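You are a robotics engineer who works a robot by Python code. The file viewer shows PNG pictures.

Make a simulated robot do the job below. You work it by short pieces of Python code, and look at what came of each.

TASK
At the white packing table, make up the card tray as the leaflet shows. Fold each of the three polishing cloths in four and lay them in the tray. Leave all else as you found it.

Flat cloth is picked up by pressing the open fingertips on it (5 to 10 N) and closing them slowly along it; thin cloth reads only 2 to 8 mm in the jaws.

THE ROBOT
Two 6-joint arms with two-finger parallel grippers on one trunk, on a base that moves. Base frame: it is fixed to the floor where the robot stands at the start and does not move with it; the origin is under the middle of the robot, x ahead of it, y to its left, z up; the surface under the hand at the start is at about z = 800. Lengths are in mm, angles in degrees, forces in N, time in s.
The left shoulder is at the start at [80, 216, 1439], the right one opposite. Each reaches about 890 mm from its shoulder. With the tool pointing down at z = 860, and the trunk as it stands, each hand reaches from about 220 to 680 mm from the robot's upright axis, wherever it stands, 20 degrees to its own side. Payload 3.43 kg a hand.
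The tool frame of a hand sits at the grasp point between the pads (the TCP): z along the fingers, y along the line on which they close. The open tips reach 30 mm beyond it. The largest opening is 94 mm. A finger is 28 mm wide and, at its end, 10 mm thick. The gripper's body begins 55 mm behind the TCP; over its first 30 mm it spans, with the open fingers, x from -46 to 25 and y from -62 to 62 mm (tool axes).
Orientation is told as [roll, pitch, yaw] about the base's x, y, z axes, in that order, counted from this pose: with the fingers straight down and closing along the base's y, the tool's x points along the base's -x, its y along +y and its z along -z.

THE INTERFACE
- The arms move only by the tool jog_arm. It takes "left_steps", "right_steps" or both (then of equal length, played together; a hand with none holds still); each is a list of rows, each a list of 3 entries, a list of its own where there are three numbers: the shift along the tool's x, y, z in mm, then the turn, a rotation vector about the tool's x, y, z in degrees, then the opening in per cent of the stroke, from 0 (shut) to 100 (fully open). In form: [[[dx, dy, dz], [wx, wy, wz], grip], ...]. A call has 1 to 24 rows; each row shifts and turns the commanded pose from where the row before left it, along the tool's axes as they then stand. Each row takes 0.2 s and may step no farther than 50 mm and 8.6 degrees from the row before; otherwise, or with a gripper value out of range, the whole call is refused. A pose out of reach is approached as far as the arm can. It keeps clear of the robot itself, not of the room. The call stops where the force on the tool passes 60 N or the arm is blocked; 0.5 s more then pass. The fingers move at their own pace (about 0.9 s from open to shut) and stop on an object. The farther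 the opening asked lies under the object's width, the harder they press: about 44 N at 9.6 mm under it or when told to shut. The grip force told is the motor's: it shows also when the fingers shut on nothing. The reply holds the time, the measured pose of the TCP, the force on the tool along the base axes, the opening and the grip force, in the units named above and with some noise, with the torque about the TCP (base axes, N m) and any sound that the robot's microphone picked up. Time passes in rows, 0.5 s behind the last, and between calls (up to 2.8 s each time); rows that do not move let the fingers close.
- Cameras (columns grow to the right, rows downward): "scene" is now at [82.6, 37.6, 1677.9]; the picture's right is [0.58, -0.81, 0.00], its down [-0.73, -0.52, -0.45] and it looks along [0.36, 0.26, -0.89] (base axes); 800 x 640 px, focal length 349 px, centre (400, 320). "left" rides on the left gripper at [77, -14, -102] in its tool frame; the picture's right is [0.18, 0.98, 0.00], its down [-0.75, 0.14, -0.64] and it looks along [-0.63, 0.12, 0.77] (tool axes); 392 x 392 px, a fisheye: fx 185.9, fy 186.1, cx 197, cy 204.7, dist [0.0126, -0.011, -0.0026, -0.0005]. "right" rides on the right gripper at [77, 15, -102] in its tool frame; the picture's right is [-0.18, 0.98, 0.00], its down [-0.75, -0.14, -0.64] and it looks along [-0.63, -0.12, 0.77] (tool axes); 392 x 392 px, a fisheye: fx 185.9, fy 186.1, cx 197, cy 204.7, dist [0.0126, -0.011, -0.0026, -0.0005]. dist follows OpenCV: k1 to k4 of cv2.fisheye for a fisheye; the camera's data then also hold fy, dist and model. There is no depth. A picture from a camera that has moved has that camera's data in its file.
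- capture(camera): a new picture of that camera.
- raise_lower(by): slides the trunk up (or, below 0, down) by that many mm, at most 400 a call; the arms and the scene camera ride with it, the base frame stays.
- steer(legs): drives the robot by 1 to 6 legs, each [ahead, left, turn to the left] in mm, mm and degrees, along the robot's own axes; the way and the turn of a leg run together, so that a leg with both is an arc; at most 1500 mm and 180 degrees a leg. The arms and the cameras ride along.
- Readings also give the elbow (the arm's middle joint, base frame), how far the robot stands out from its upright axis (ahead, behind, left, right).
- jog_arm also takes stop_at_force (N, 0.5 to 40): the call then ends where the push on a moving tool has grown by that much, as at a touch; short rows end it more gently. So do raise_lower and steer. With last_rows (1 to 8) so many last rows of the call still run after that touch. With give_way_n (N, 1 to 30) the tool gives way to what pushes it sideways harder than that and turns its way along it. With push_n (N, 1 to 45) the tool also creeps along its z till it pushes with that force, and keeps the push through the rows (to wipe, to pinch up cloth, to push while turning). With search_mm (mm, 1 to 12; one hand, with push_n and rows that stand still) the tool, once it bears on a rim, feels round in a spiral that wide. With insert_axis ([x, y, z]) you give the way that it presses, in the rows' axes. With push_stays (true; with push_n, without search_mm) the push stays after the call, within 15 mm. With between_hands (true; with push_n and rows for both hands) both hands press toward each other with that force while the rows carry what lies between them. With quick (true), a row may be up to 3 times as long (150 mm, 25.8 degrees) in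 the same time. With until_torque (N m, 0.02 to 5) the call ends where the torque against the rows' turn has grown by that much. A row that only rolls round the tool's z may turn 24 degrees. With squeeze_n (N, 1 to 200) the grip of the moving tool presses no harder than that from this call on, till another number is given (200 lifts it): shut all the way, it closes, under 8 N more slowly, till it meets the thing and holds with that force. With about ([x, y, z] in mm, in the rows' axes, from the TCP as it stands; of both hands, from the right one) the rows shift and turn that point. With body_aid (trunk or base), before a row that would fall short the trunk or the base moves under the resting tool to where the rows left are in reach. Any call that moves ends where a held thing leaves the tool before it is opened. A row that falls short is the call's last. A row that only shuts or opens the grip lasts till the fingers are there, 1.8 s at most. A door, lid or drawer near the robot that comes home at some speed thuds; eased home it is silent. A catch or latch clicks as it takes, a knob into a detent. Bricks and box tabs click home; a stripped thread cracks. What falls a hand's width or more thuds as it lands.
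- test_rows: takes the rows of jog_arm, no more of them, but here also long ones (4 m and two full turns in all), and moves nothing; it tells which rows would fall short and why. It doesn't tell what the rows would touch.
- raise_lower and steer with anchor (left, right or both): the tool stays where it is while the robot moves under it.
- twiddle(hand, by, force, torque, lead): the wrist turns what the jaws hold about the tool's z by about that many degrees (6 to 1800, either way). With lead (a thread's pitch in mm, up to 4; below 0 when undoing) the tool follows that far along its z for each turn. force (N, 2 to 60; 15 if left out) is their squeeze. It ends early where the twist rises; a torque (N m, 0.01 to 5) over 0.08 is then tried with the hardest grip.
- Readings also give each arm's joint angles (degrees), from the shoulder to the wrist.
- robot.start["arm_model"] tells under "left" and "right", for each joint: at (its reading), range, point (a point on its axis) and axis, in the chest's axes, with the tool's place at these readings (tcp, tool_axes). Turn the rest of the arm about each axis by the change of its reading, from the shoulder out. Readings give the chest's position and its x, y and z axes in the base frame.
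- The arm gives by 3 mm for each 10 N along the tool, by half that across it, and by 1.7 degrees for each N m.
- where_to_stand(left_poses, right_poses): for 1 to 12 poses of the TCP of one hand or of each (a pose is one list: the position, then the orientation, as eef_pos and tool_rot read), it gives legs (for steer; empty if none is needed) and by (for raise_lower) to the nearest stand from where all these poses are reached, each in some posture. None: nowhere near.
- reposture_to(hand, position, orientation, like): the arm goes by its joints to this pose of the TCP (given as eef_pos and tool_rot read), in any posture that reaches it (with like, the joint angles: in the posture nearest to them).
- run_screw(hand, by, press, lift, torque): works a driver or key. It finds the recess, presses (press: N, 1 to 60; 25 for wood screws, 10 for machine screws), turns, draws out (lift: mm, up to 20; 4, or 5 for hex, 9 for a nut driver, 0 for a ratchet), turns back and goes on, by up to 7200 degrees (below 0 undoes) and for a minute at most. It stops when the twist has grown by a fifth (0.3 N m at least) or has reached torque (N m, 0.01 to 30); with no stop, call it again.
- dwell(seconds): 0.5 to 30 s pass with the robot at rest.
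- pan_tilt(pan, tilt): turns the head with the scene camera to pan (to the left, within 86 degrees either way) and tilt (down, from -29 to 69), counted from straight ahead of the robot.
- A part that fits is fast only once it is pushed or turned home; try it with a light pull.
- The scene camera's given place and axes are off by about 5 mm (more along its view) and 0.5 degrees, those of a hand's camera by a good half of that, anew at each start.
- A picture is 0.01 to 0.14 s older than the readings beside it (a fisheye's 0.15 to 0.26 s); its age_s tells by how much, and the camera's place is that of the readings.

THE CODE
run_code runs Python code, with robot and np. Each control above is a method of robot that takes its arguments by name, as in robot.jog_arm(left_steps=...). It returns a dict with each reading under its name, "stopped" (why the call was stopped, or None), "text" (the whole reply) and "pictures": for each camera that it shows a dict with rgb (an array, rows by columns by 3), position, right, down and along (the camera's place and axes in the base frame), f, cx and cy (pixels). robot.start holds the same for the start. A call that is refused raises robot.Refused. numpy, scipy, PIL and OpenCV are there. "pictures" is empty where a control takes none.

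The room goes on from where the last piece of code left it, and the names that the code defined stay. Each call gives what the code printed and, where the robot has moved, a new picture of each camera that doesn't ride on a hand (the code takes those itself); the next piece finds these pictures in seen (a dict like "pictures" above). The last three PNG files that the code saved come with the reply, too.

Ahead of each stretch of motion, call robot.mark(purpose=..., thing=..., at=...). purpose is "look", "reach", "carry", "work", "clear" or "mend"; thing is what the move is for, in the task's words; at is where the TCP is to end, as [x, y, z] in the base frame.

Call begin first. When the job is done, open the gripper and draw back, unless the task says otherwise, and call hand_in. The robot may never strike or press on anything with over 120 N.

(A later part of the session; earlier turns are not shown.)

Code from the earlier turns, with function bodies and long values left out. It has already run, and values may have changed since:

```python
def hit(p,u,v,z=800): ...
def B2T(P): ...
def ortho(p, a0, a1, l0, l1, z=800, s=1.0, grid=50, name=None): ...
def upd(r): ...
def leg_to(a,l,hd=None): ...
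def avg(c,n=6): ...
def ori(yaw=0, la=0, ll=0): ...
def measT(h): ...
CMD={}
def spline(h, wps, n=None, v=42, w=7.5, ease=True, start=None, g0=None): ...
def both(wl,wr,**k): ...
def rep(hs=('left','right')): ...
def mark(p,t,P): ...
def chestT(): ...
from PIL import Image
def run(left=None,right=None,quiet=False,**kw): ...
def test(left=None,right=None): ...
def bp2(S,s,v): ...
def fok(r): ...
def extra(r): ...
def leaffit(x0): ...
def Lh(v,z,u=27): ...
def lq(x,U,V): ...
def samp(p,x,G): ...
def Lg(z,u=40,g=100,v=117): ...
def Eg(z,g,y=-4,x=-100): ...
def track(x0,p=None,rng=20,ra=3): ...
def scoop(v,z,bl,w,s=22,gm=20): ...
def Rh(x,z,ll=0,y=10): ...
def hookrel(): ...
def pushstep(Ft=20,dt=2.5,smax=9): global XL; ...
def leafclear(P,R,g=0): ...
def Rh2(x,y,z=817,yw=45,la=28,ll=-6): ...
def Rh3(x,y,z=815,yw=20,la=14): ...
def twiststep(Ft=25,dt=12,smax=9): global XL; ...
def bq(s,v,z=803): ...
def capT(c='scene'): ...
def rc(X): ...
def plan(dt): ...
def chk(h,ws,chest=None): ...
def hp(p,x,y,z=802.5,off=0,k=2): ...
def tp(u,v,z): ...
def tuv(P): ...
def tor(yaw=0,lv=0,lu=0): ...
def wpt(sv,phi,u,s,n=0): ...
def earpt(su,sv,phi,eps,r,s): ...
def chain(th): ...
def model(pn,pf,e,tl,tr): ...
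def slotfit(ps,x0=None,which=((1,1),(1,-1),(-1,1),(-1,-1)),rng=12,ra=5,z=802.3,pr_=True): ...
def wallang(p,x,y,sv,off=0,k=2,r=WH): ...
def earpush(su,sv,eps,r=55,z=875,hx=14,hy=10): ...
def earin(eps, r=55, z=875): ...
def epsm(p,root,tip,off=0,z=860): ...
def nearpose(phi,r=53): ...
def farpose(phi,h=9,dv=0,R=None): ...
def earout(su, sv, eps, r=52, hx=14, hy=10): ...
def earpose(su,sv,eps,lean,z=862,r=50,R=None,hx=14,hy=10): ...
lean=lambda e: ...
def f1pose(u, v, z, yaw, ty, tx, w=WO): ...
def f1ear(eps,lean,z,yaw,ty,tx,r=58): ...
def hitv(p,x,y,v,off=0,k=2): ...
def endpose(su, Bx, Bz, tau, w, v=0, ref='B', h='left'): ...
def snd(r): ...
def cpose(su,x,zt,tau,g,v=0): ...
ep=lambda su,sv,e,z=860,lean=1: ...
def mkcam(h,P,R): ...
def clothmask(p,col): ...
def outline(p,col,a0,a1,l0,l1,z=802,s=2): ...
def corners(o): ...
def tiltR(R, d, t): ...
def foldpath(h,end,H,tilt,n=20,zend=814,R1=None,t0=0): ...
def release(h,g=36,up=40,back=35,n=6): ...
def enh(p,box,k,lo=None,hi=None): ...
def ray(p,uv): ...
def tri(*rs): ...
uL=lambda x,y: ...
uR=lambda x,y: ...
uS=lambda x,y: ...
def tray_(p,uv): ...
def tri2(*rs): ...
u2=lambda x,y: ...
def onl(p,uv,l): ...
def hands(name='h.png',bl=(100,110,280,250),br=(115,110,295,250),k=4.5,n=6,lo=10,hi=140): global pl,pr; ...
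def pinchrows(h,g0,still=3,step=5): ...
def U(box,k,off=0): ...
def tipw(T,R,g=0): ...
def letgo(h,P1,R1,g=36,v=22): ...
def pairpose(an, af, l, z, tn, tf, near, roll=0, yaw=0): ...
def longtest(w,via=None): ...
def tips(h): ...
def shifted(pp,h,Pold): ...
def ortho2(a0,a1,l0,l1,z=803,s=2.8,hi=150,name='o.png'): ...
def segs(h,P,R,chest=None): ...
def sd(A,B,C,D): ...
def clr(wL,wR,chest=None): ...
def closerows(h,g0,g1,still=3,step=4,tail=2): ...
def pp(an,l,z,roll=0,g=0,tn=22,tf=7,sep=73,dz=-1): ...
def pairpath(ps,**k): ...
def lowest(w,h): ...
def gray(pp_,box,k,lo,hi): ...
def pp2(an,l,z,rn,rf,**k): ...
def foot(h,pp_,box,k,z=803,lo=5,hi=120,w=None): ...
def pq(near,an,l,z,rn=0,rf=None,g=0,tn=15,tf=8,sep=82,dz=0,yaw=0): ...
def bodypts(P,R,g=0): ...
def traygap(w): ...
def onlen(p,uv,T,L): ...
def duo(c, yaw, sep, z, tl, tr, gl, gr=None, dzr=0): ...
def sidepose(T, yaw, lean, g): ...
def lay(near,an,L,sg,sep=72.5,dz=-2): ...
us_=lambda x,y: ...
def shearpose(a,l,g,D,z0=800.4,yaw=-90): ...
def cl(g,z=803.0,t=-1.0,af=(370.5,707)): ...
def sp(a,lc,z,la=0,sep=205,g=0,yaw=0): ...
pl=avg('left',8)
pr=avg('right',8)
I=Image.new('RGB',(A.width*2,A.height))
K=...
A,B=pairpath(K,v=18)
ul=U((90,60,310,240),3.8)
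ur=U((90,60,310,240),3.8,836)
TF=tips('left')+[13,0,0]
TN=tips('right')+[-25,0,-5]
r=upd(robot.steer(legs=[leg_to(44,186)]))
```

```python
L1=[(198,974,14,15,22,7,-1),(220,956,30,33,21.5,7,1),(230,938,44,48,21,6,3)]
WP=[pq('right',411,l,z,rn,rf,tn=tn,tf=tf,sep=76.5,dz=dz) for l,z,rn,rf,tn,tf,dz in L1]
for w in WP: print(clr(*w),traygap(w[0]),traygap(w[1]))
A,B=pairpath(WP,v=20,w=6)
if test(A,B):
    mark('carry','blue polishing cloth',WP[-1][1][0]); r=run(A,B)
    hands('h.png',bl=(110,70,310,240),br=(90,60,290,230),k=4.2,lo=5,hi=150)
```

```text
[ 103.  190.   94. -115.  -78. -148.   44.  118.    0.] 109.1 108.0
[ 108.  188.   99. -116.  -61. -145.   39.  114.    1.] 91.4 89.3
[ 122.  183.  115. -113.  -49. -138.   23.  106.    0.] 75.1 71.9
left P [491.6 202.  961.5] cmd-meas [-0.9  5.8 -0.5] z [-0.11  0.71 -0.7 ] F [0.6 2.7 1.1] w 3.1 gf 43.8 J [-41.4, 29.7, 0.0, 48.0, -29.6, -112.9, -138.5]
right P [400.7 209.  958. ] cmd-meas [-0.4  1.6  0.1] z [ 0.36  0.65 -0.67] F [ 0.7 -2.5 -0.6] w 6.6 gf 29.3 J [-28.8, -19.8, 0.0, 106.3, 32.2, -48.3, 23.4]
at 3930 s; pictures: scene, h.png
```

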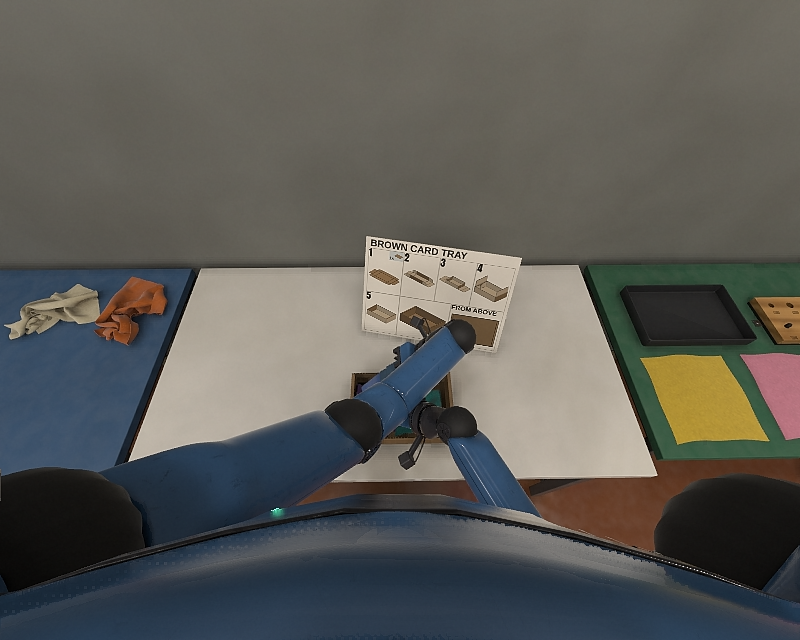

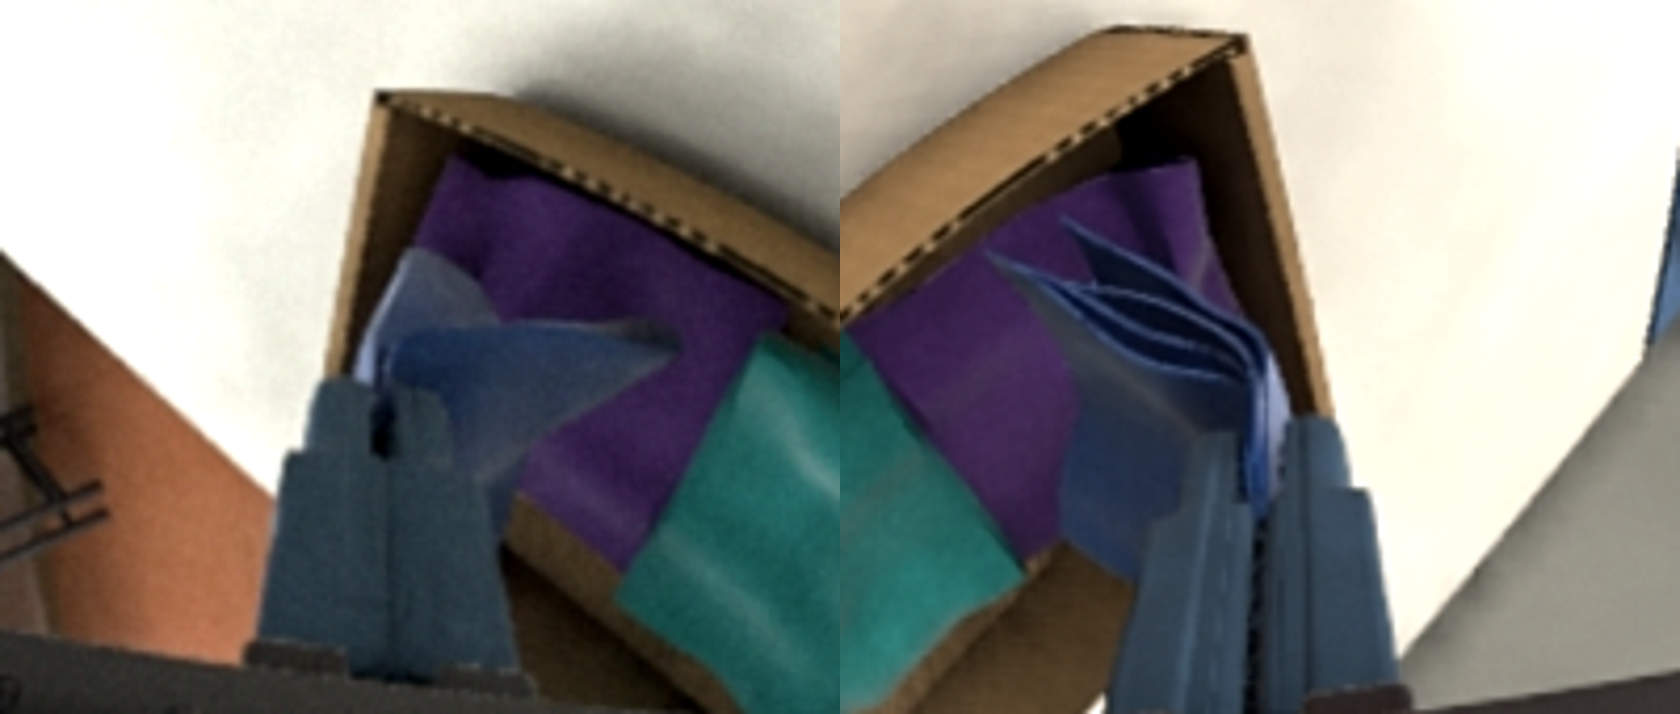

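```python
ul=U((110,70,310,240),4.2); ur=U((90,60,290,230),4.2,840)
TF=tips('left')+[13,-5,0]; TN=tips('right')+[-25,0,-5]
print(tips('left'),tips('right'))
print('tubes',onlen(pl,ul(420,250),TF,98),onlen(pl,ul(680,348),TF,98),onlen(pl,ul(530,450),TF+[-45,0,0],93))
print('corners',onlen(pr,ur(990,252),TN,88),onlen(pr,ur(1063,217),TN,88),onlen(pr,ur(1078,390),TN+[50,0,0],90))
print('tri tube',tri2(tray_(pl,ul(680,348)),tray_(pr,ur(1062,535))))
print('teal tube end',tri2(tray_(pl,ul(757,340)),tray_(pr,ur(1022,572))))
print('purple ridge near',B2T(hit(pr,*ur(1197,157),835)))
```

```text
[487.5 230.  941. ] [411. 230. 938.]
tubes [491. 283. 863.] [499. 205. 845.] [444. 233. 849.]
corners [383. 228. 845.] [386. 249. 847.] [439. 232. 843.]
tri tube (array([493.3, 207. , 831.9]), [1.7, 1.7])
teal tube end (array([504.3, 189.6, 821.1]), [2.4, 2.4])
purple ridge near [402.06332068 301.98440966 835.        ]
at 3930 s; pictures: none, as the robot has not moved
```

```python
L2=[(240,926,44,48,21,6,5),(238,910,44,47,21,6,8),(220,901,42,45,21,6,8),(192,890,37,39,20,6,7)]
WP=[pq('right',411,l,z,rn,rf,tn=tn,tf=tf,sep=76.5,dz=dz) for l,z,rn,rf,tn,tf,dz in L2]
print([(clr(*w)[[0,8]],traygap(w[0]),traygap(w[1])) for w in WP])
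A,B=pairpath(WP,v=13,w=5); print(len(A))
if test(A,B):
    mark('carry','blue polishing cloth',WP[-1][1][0]); r=run(A,B)
    hands('h.png',bl=(110,70,310,240),br=(90,60,290,230),k=4.2,lo=5,hi=130)
```

```text
[(array([122.,   0.]), 66.1, 61.6), (array([130.,   0.]), 55.0, 49.1), (array([136.,   0.]), 47.9, 43.1), (array([138.,   0.]), 39.9, 37.5)]
8
left P [491.  165.9 921.8] cmd-meas [-0.4  7.3 -1.6] z [-0.1   0.59 -0.8 ] F [-0.4  2.3 -0.8] w 3.1 gf 43.9 J [-42.5, 34.2, 0.0, 36.3, -21.6, -100.6, -133.4]
right P [400.4 173.7 912.7] cmd-meas [ 0.3  1.4 -0.2] z [ 0.34  0.57 -0.75] F [ 2.9 -1.8  0.1] w 6.6 gf 29.5 J [-24.0, -19.6, 0.0, 100.8, 30.2, -49.4, 17.3]
at 3932 s; pictures: scene, h.png
```

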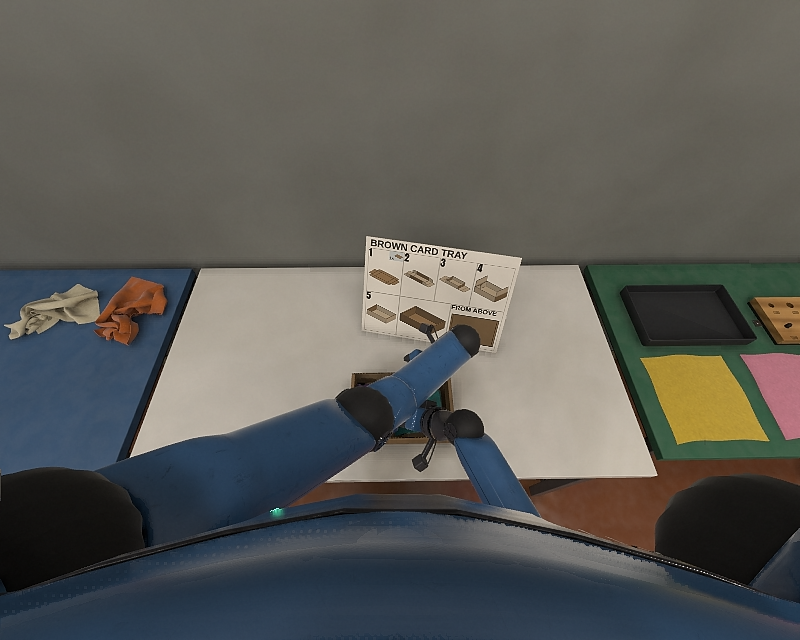

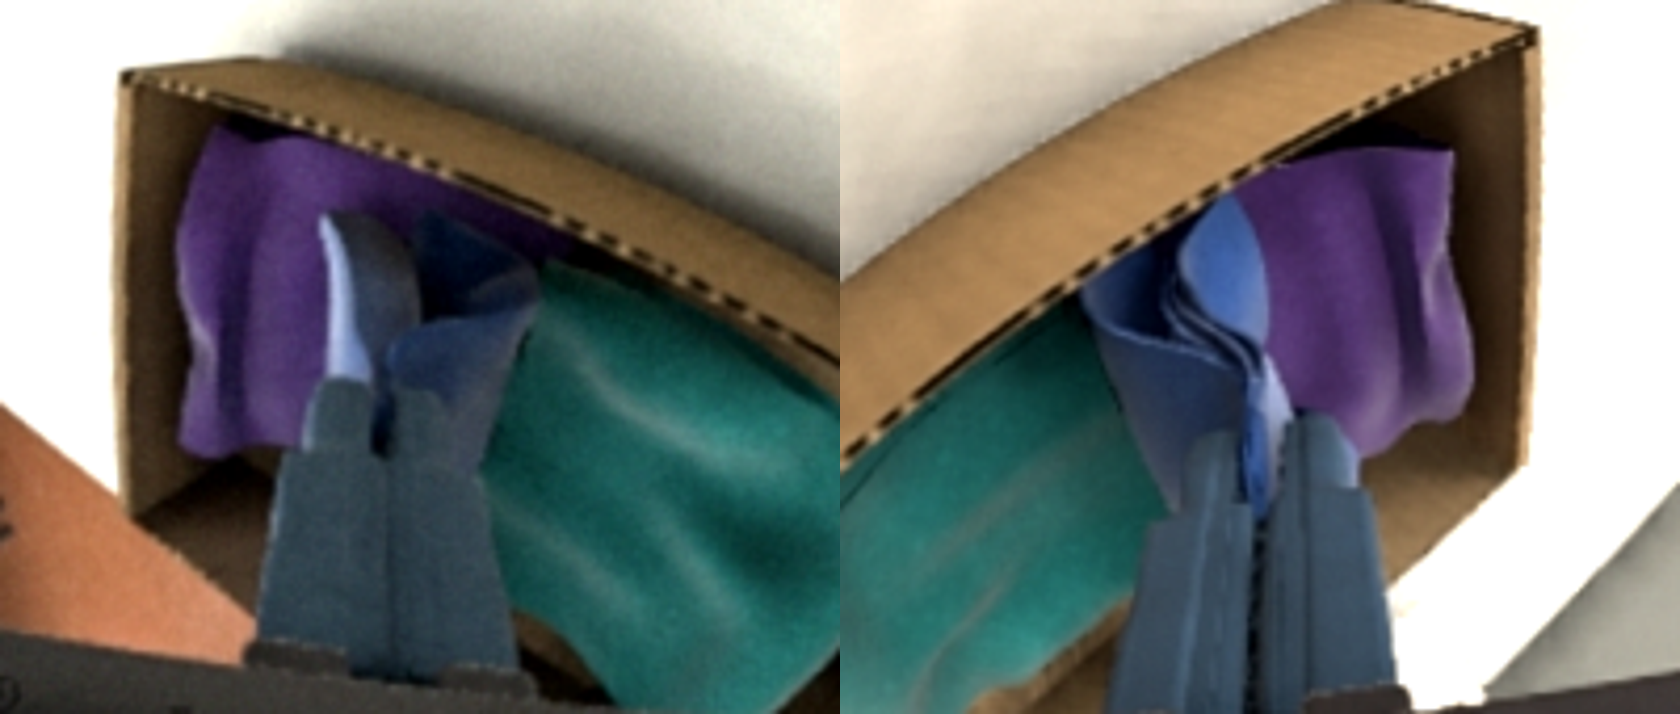

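```python
L2=[(168,876,29,32,19,5,6),(148,857,20,22,18,5,4),(133,838,13,14,17,4,3),(125,822,7,8,17,4,3)]
WP=[pq('right',412,l,z,rn,rf,tn=tn,tf=tf,sep=76.5,dz=dz) for l,z,rn,rf,tn,tf,dz in L2]
WP=[((w[0][0]+[0,3,0],w[0][1],0),w[1]) for w in WP]
print([(clr(*w)[[0,8]],traygap(w[0]),traygap(w[1])) for w in WP])
A,B=pairpath(WP,v=14,w=5); print(len(A))
if test(A,B):
    mark('carry','blue polishing cloth',WP[-1][1][0]); r=run(A,B)
    hands('h.png',bl=(50,60,330,240),br=(70,60,350,240),k=3.1,lo=5,hi=130)
    ortho2(340,560,40,320,z=818,s=2.9,hi=130)
```

```text
[(array([129.,   0.]), 31.8, 33.2), (array([125.,   0.]), 28.7, 27.7), (array([120.,   0.]), 27.5, 22.9), (array([120.,   0.]), 26.6, 19.2)]
8
left P [490.5 114.3 859. ] cmd-meas [ 0.1  9.5 -4.4] z [-0.07  0.1  -0.99] F [0.  1.2 0.6] w 3.1 gf 44.0 J [-38.8, 26.3, 0.0, 45.4, -1.9, -78.6, -140.2]
right P [402.4 120.7 850.2] cmd-meas [0.8 0.8 0.3] z [ 0.29  0.12 -0.95] F [ 0.6 -1.7  1.6] w 6.6 gf 29.4 J [-31.0, -14.2, 0.0, 92.6, -3.0, -60.2, 32.6]
at 3934 s; pictures: scene, h.png, o.png
```

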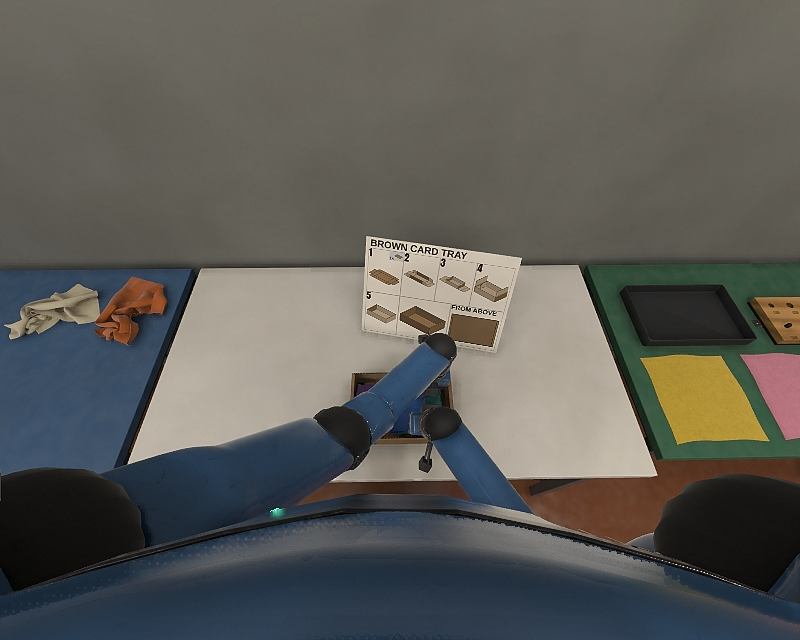

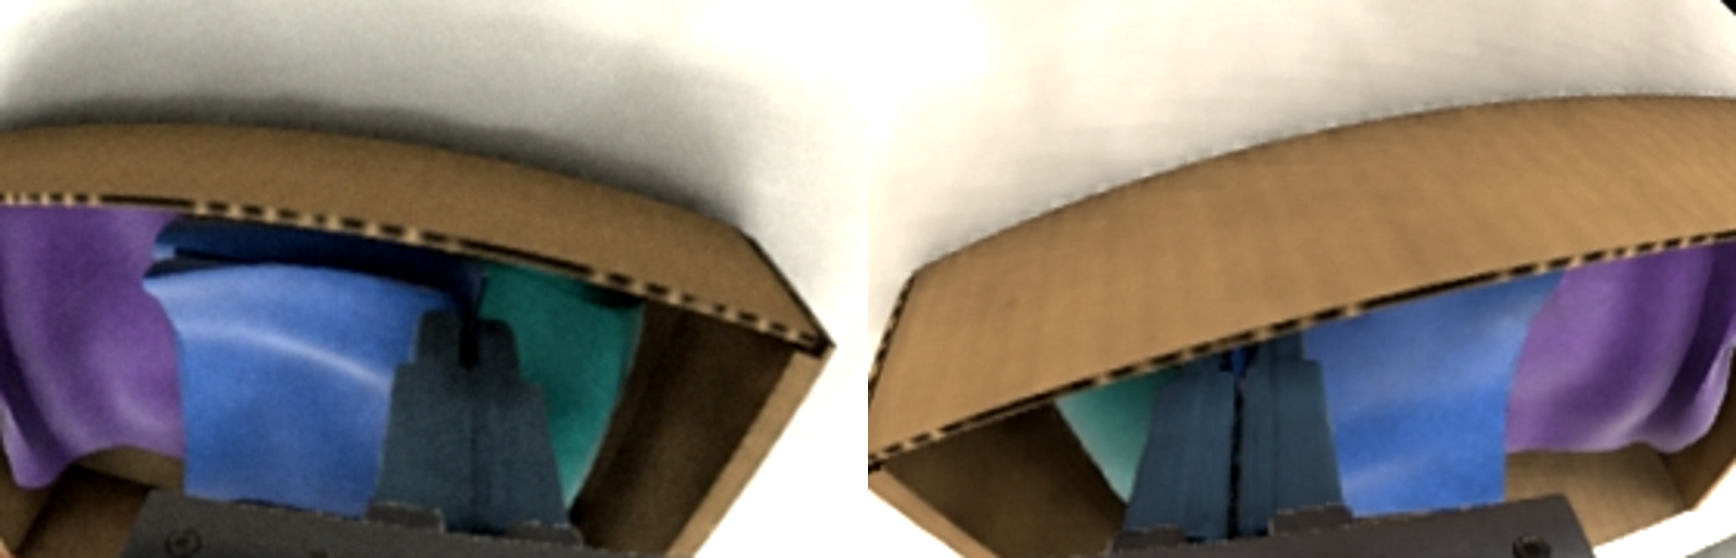

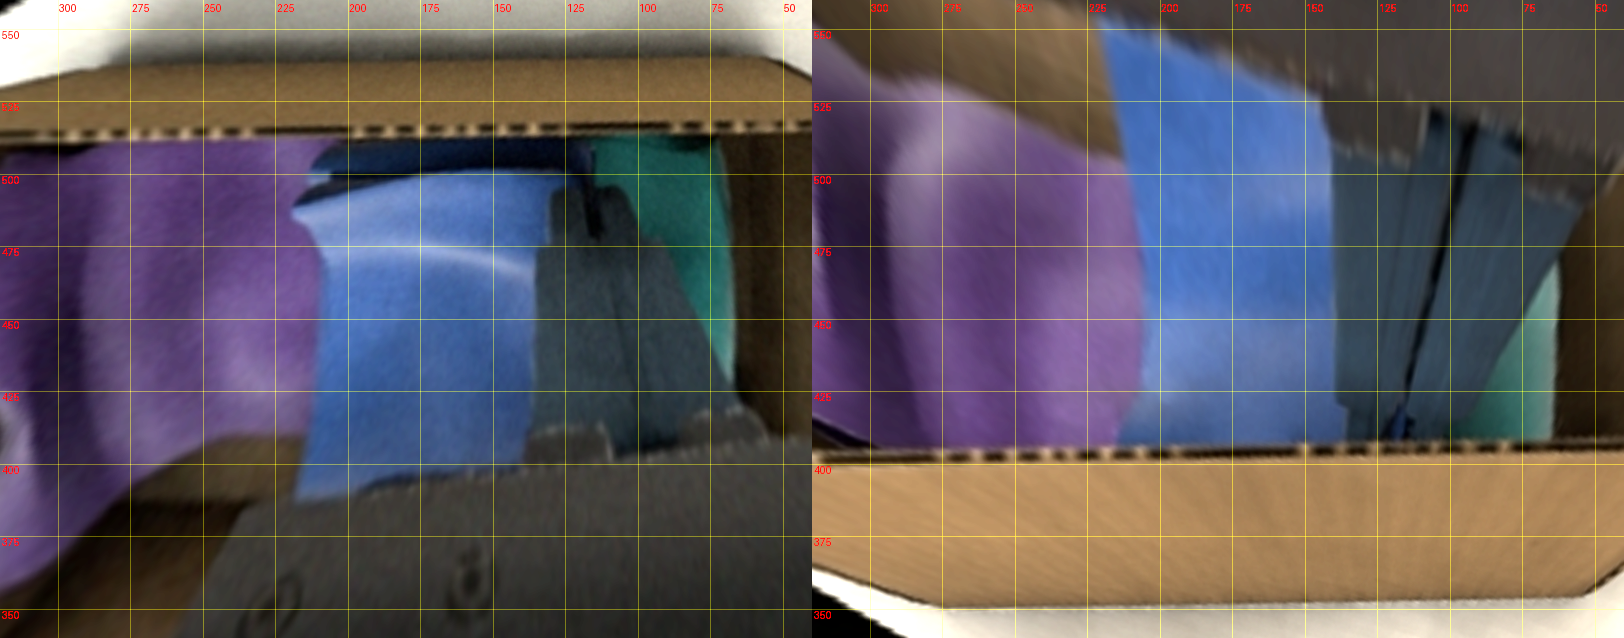

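```python
REL=[(125,822.5,6,10),(125,825,5,16),(124,830,4,19),(121,838,2,19),(117,848,1,19),(113,860,0,19),(111,876,0,20),(110,897,0,24),(110,915,0,26)]
WP=[pq('right',412-0.12*(z-822),l,z,ro,g=g,tn=17+(z-822)*0.045,tf=4+(z-822)*0.02,sep=76.5+(z-822)*0.12,dz=3) for l,z,ro,g in REL]
WP=[((w[0][0]+[0,3,0],w[0][1],w[0][2]),w[1]) for w in WP]
WP=WP[:2]+WP[1:]
print([(traygap(w[0]),traygap(w[1]),clr(*w)[0]) for w in WP])
A=[w[0] for w in WP]; B=[w[1] for w in WP]
if test(A,B):
    mark('clear','blue polishing cloth',B[-1][0]); r=run(A,B)
    hands('h.png',bl=(50,50,310,240),br=(90,50,350,240),k=3.3,lo=5,hi=130)
    ortho2(340,560,40,320,z=822,s=2.9,hi=130)
```

```text
[(26.6, 19.2, np.float64(121.0)), (26.7, 19.3, np.float64(120.0)), (26.7, 19.3, np.float64(120.0)), (27.2, 20.7, np.float64(119.0)), (27.9, 21.9, np.float64(118.0)), (28.7, 23.6, np.float64(119.0)), (29.5, 26.1, np.float64(119.0)), (32.6, 29.3, np.float64(121.0)), (45.6, 38.2, np.float64(123.0)), (60.3, 51.7, np.float64(124.0))]
left P [492.1 107.6 952.5] cmd-meas [-0.6  5.4 -4.7] z [-0.1  -0.05 -0.99] F [0.4 1.8 0.1] w 24.1 gf 0.2 J [-36.1, 19.5, 0.0, 73.6, 5.5, -96.1, -143.2]
right P [389.1 108.8 942.6] cmd-meas [0.9 1.2 0.4] z [ 0.36 -0.   -0.93] F [ 0.  -2.6 -2.3] w 25.5 gf 0.0 J [-37.1, -19.3, 0.0, 112.9, -12.8, -76.6, 37.9]
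at 3937 s; pictures: scene, h.png, o.png
```

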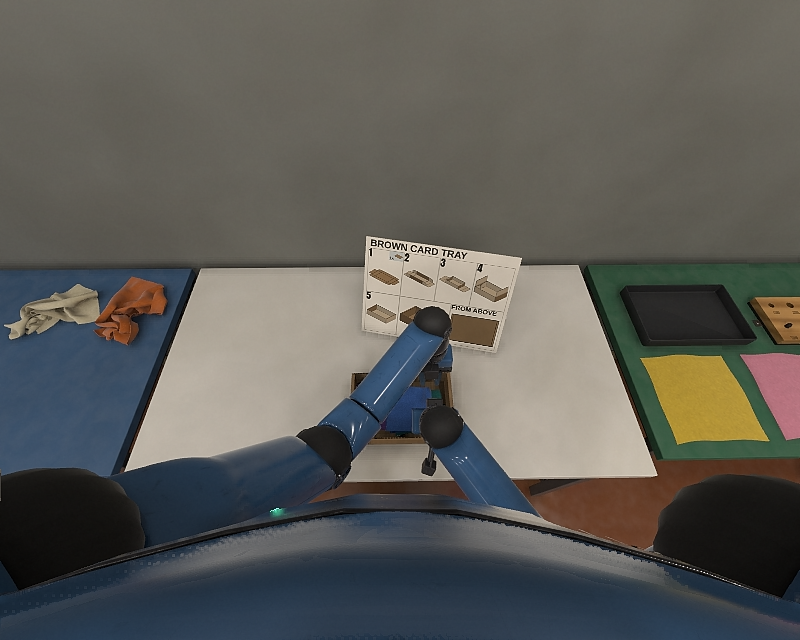

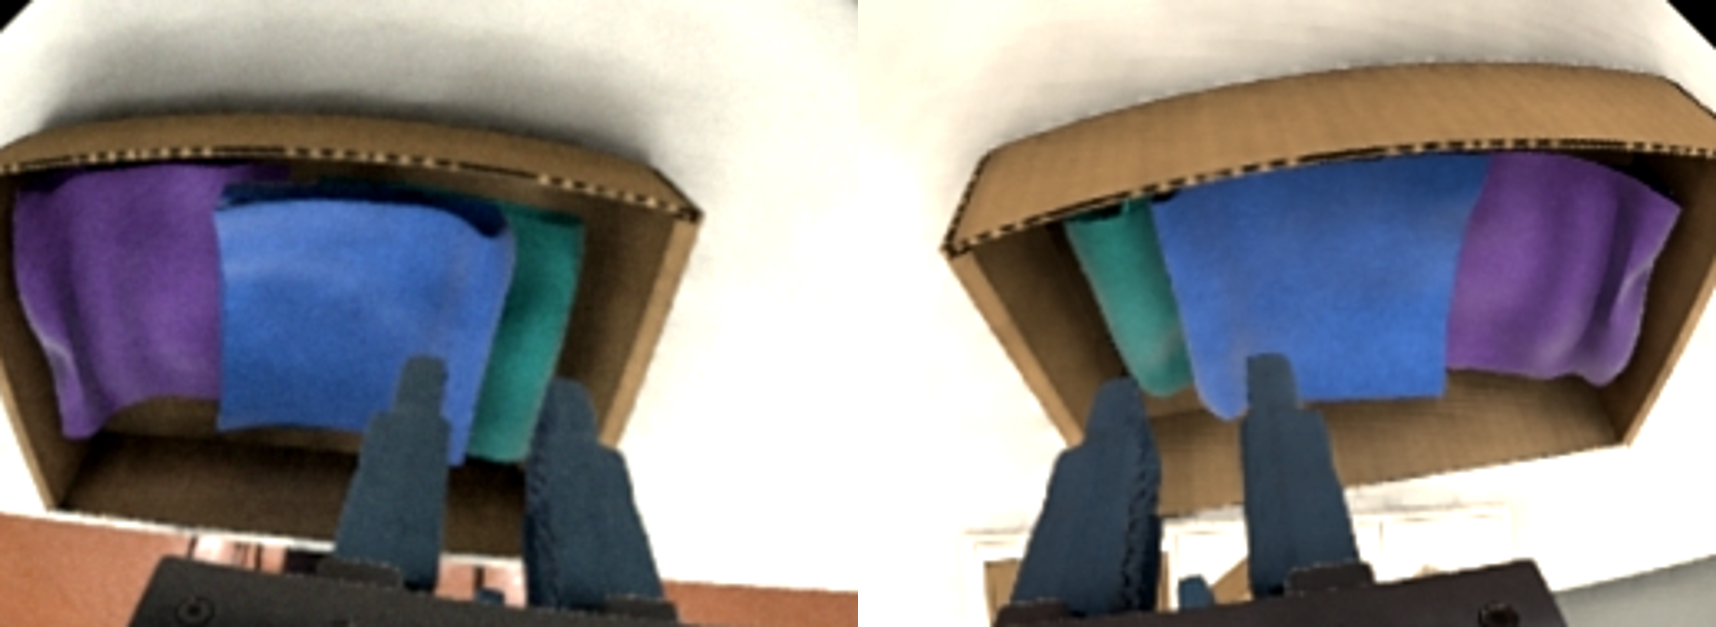

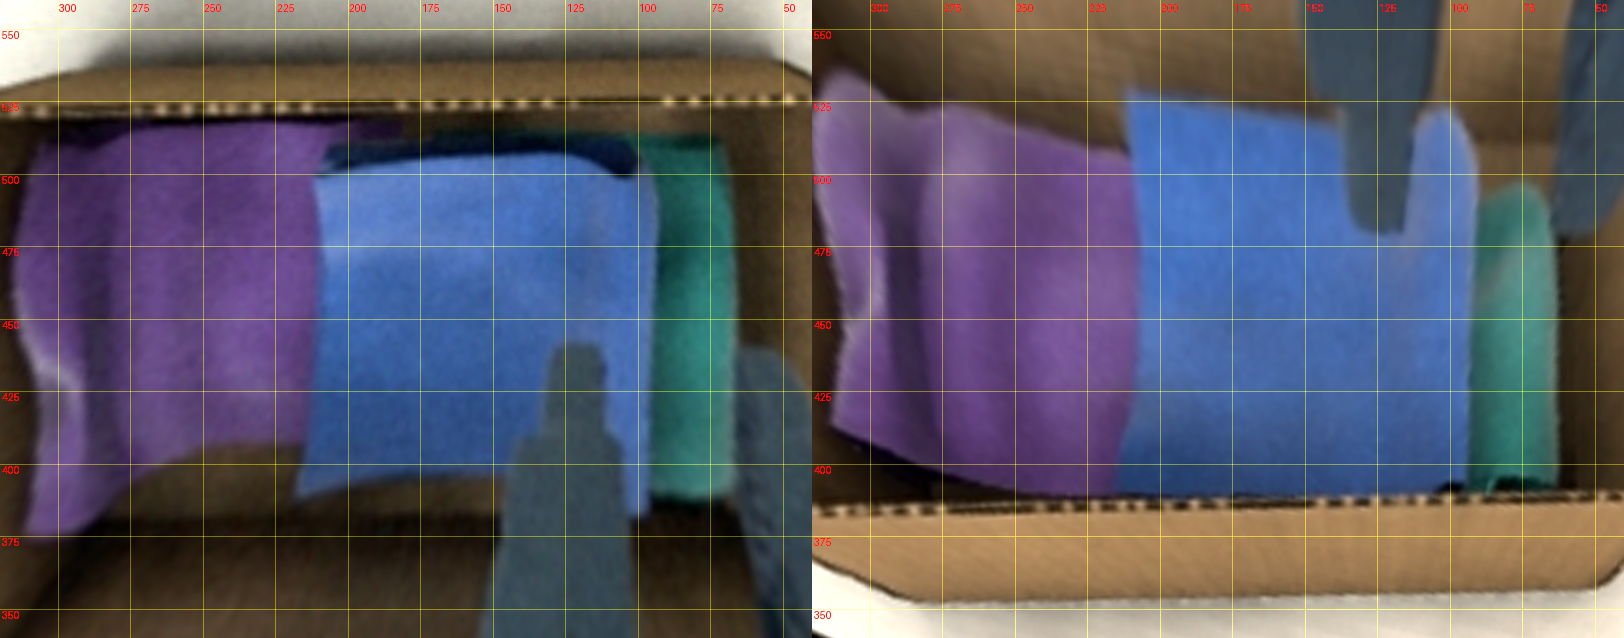

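```python
ul=U((50,50,310,240),3.3); ur=U((90,50,350,240),3.3,858)
print('blue tube end',tri2(tray_(pl,ul(216,210)),tray_(pr,ur(1444,396))))
print('blue ridge far',tri2(tray_(pl,ul(505,240)),tray_(pr,ur(1225,417))))
print('blue ridge near',tri2(tray_(pl,ul(455,463)),tray_(pr,ur(1163,212))))
print('purple ridge near',tri2(tray_(pl,ul(64,434)),tray_(pr,ur(1680,208))))
wl=[tipw([480,200,945],ori(-150,-3),50),tipw([430,310,960],ori(-112,0),85),tipw([385,385,965],ori(-90,0),100)]
wr=[tipw([392,70,940],ori(30,15),50),tipw([385,10,958],ori(68,5),85),tipw([385,-35,965],ori(90,0),100)]
A,B=both(wl,wr,v=34,w=8); print(len(A),[clr(x,y)[[0,1,2,8]] for x,y in list(zip(A,B))[::3]])
if test(A,B):
    mark('clear','card tray',wl[-1][0]); r=run(A,B)
    ps=avg('scene',12); enh(ps,(300,215,560,470),5,5,210).save('s.png')
    I=ortho(ps,330,570,10,340,z=822,s=4,grid=25); Image.fromarray((np.clip(np.array(I)/150,0,1)*255).astype(np.uint8)).save('o.png')
    hands('h.png',bl=(0,0,392,392),br=(0,0,392,392),k=2.3,lo=5,hi=170)
```

```text
blue tube end (array([505.5, 204.2, 839.6]), [0.1, 0.1])
blue ridge far (array([503.4, 101.1, 835.5]), [0.8, 0.8])
blue ridge near (array([392.1, 100.5, 831.9]), [0.9, 0.9])
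purple ridge near (array([397.7, 291. , 844.7]), [0.8, 0.8])
13 [array([131., 192., 131.,   0.]), array([181., 201., 180.,   0.]), array([245., 246., 245.,   0.]), array([326., 326., 326.,   0.]), array([420., 420., 420.,   0.])]
left P [385.6 381.4 986.9] cmd-meas [-0.6  3.6  8.1] z [ 0.   -0.04 -1.  ] F [ 1.4  1.4 -0.2] w 94.1 gf 0.0 J [-1.9, -15.6, 0.0, 120.4, 2.4, -104.5, -87.2]
right P [384.6 -36.5 994.4] cmd-meas [0.4 1.5 0.6] z [ 0.  0. -1.] F [ 0.  -1.6 -0.1] w 94.1 gf 0.1 J [0.8, -14.8, 0.0, 121.2, 0.0, -106.4, -91.0]
at 3941 s; pictures: scene, s.png, o.png, h.png
```

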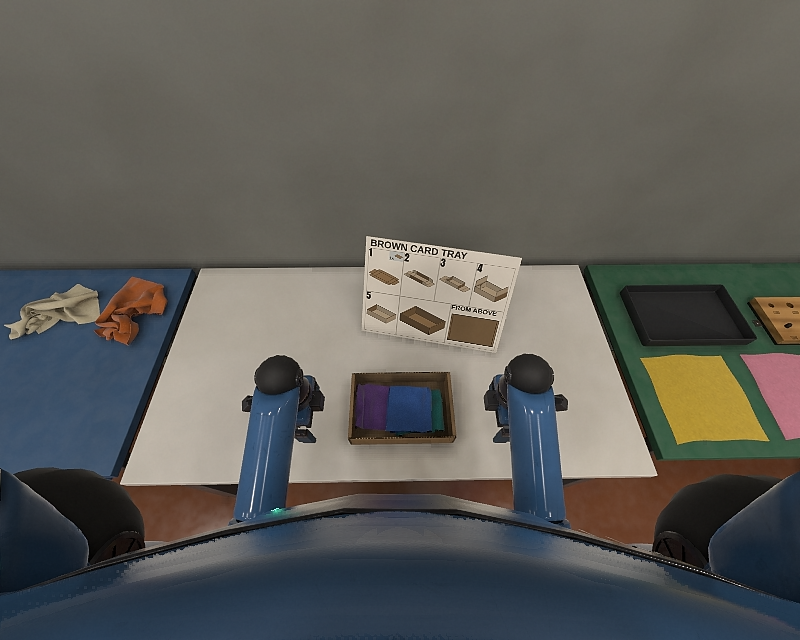

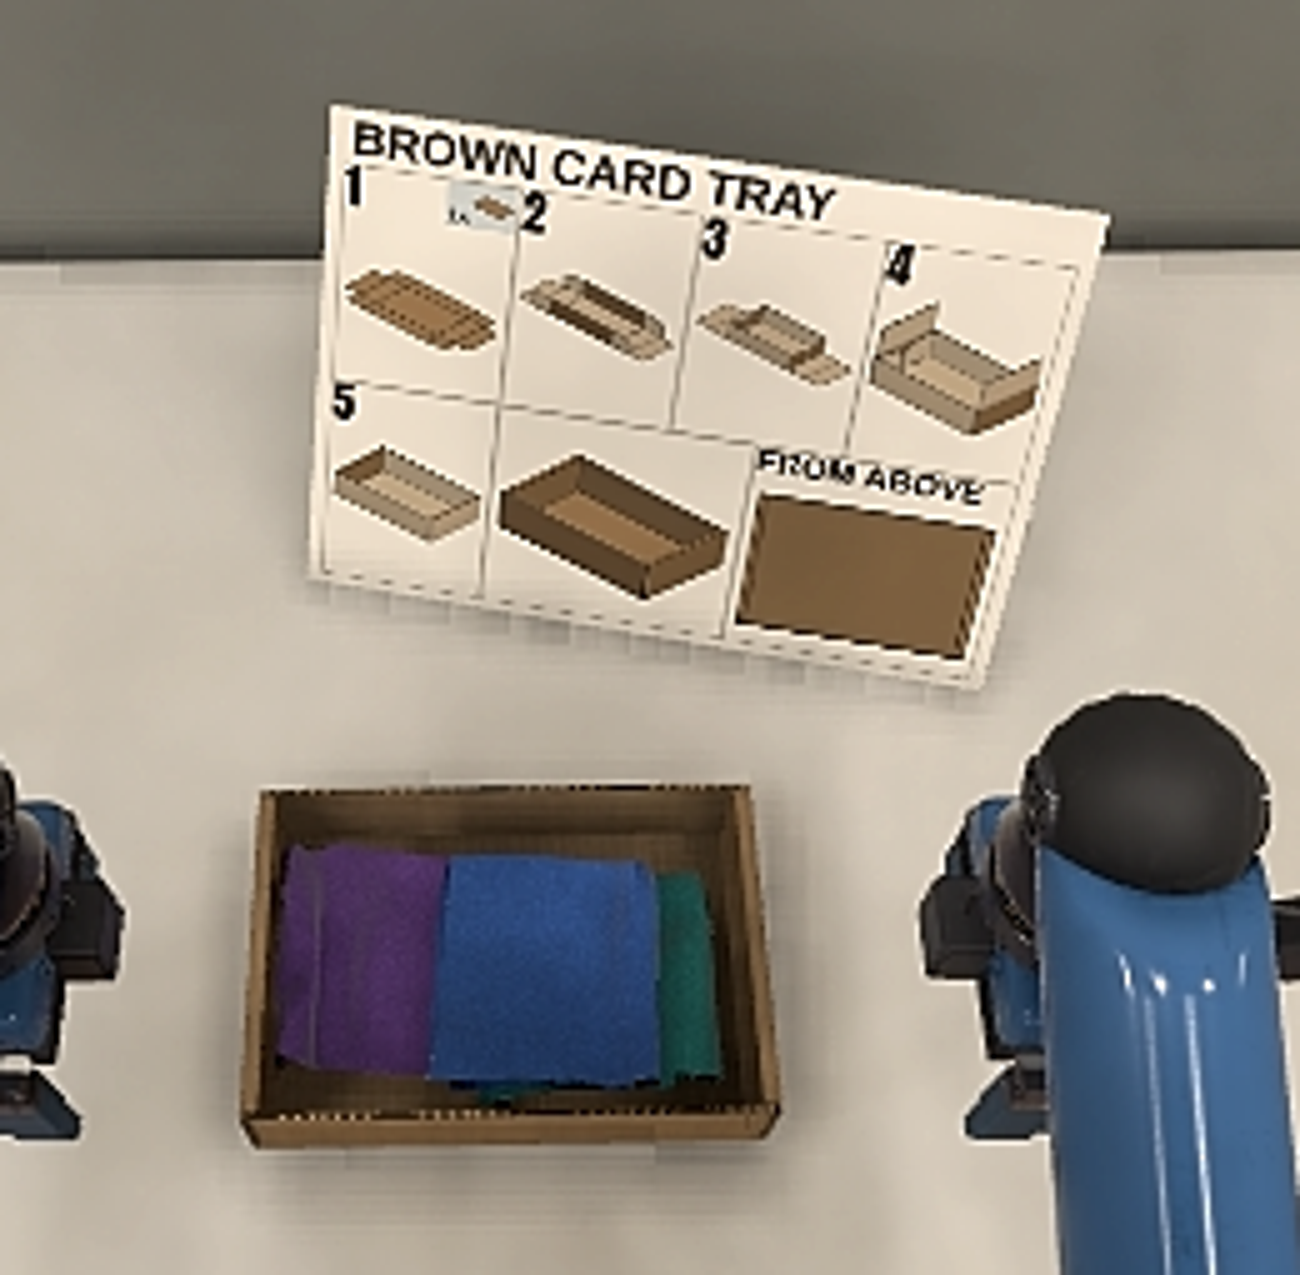

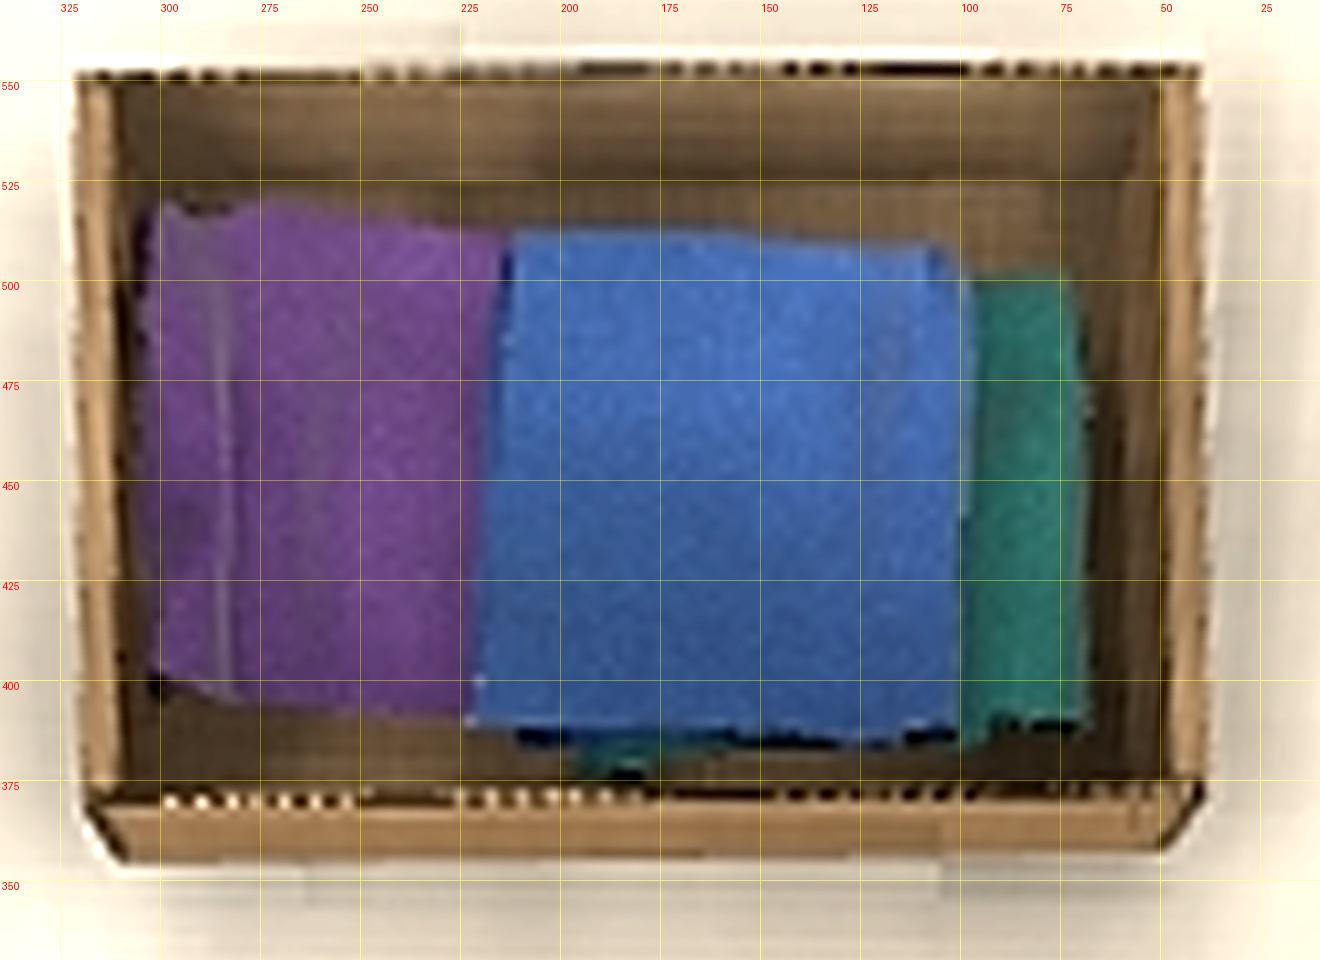

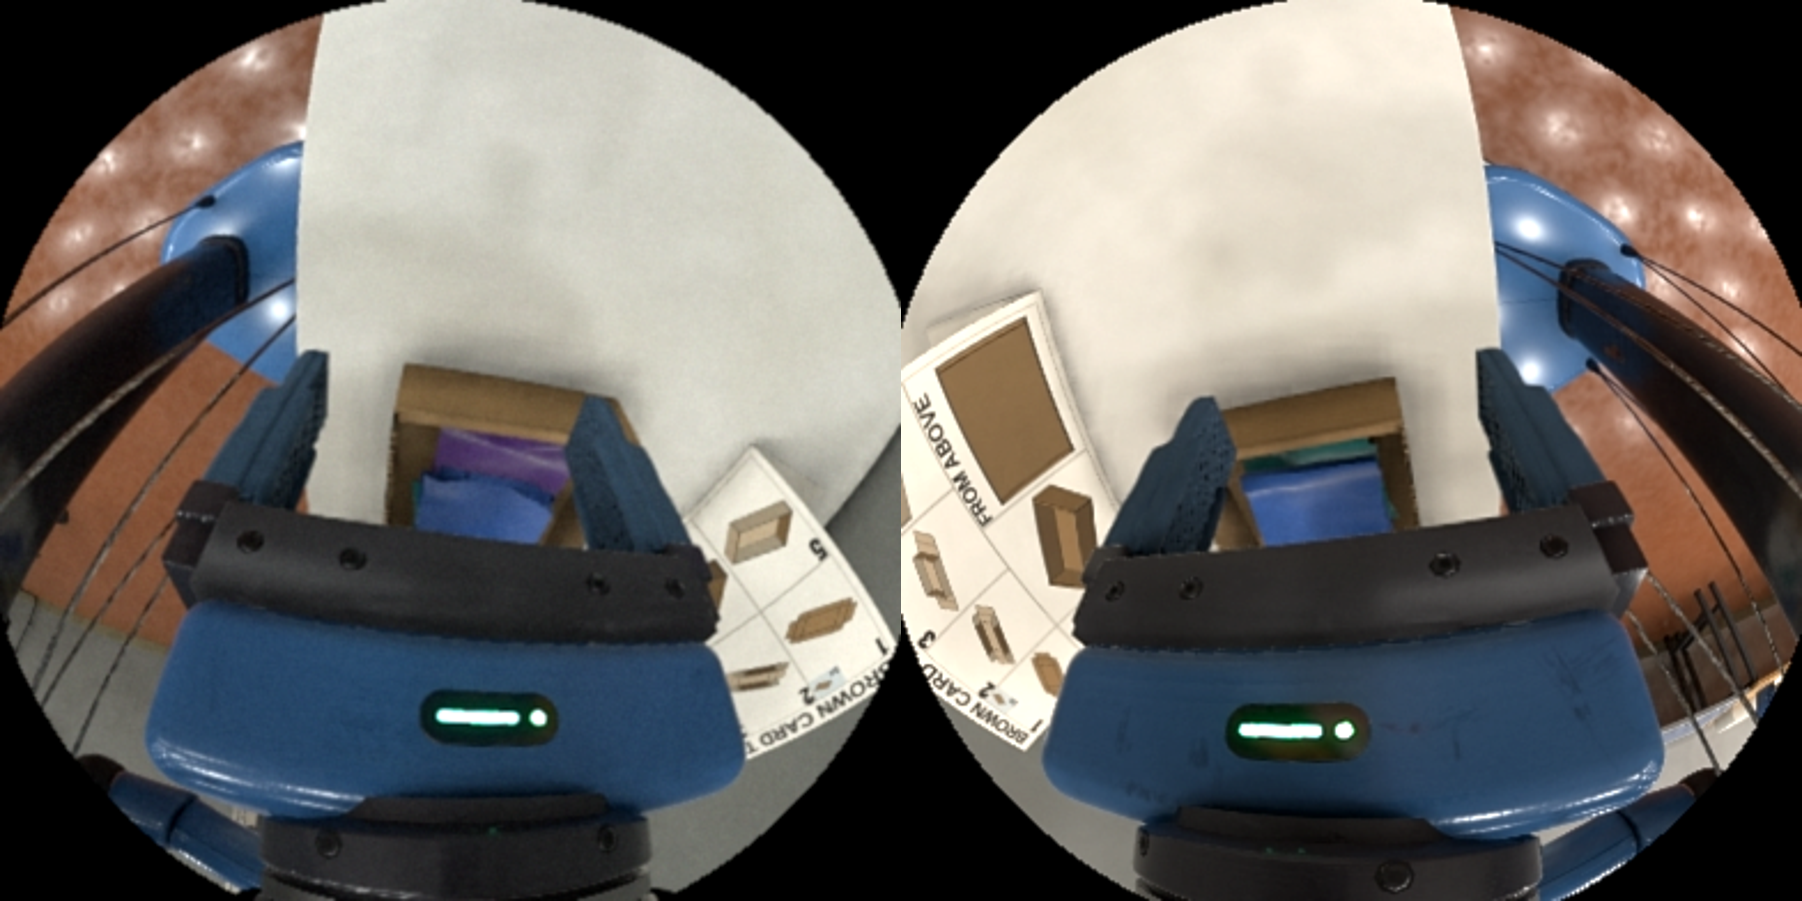

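```python
TRAY=[364,532,50,301]
Hh=tipw([458,282,878],ori(-90,0,6),66)
A=spline('left',[tipw([440,315,925],ori(-90,0,3),75),Hh],v=26)
print(traygap(Hh),traygap(tipw([458,282,820],ori(-90,0,6),66)))
if test(A):
    mark('reach','purple polishing cloth',Hh[0]-[0,0,50]); r=run(A)
    pl=avg('left',12); foot('left',pl,(90,80,320,250),6,z=840,hi=120).save('h.png')
    I=ortho(pl,340,560,200,340,z=864,s=4,grid=25); Image.fromarray((np.clip(np.array(I)/130,0,1)*255).astype(np.uint8)).save('o.png')
```

```text
16.3 5.1
left P [458.9 271.2 905.4] cmd-meas [-0.9  7.6  2.4] z [ 0.    0.06 -1.  ] F [0.3 2.1 1.4] w 61.9 gf 0.0 J [-22.9, 0.4, 0.0, 90.3, -3.3, -92.1, -66.7]
at 3943 s; pictures: scene, h.png, o.png
```

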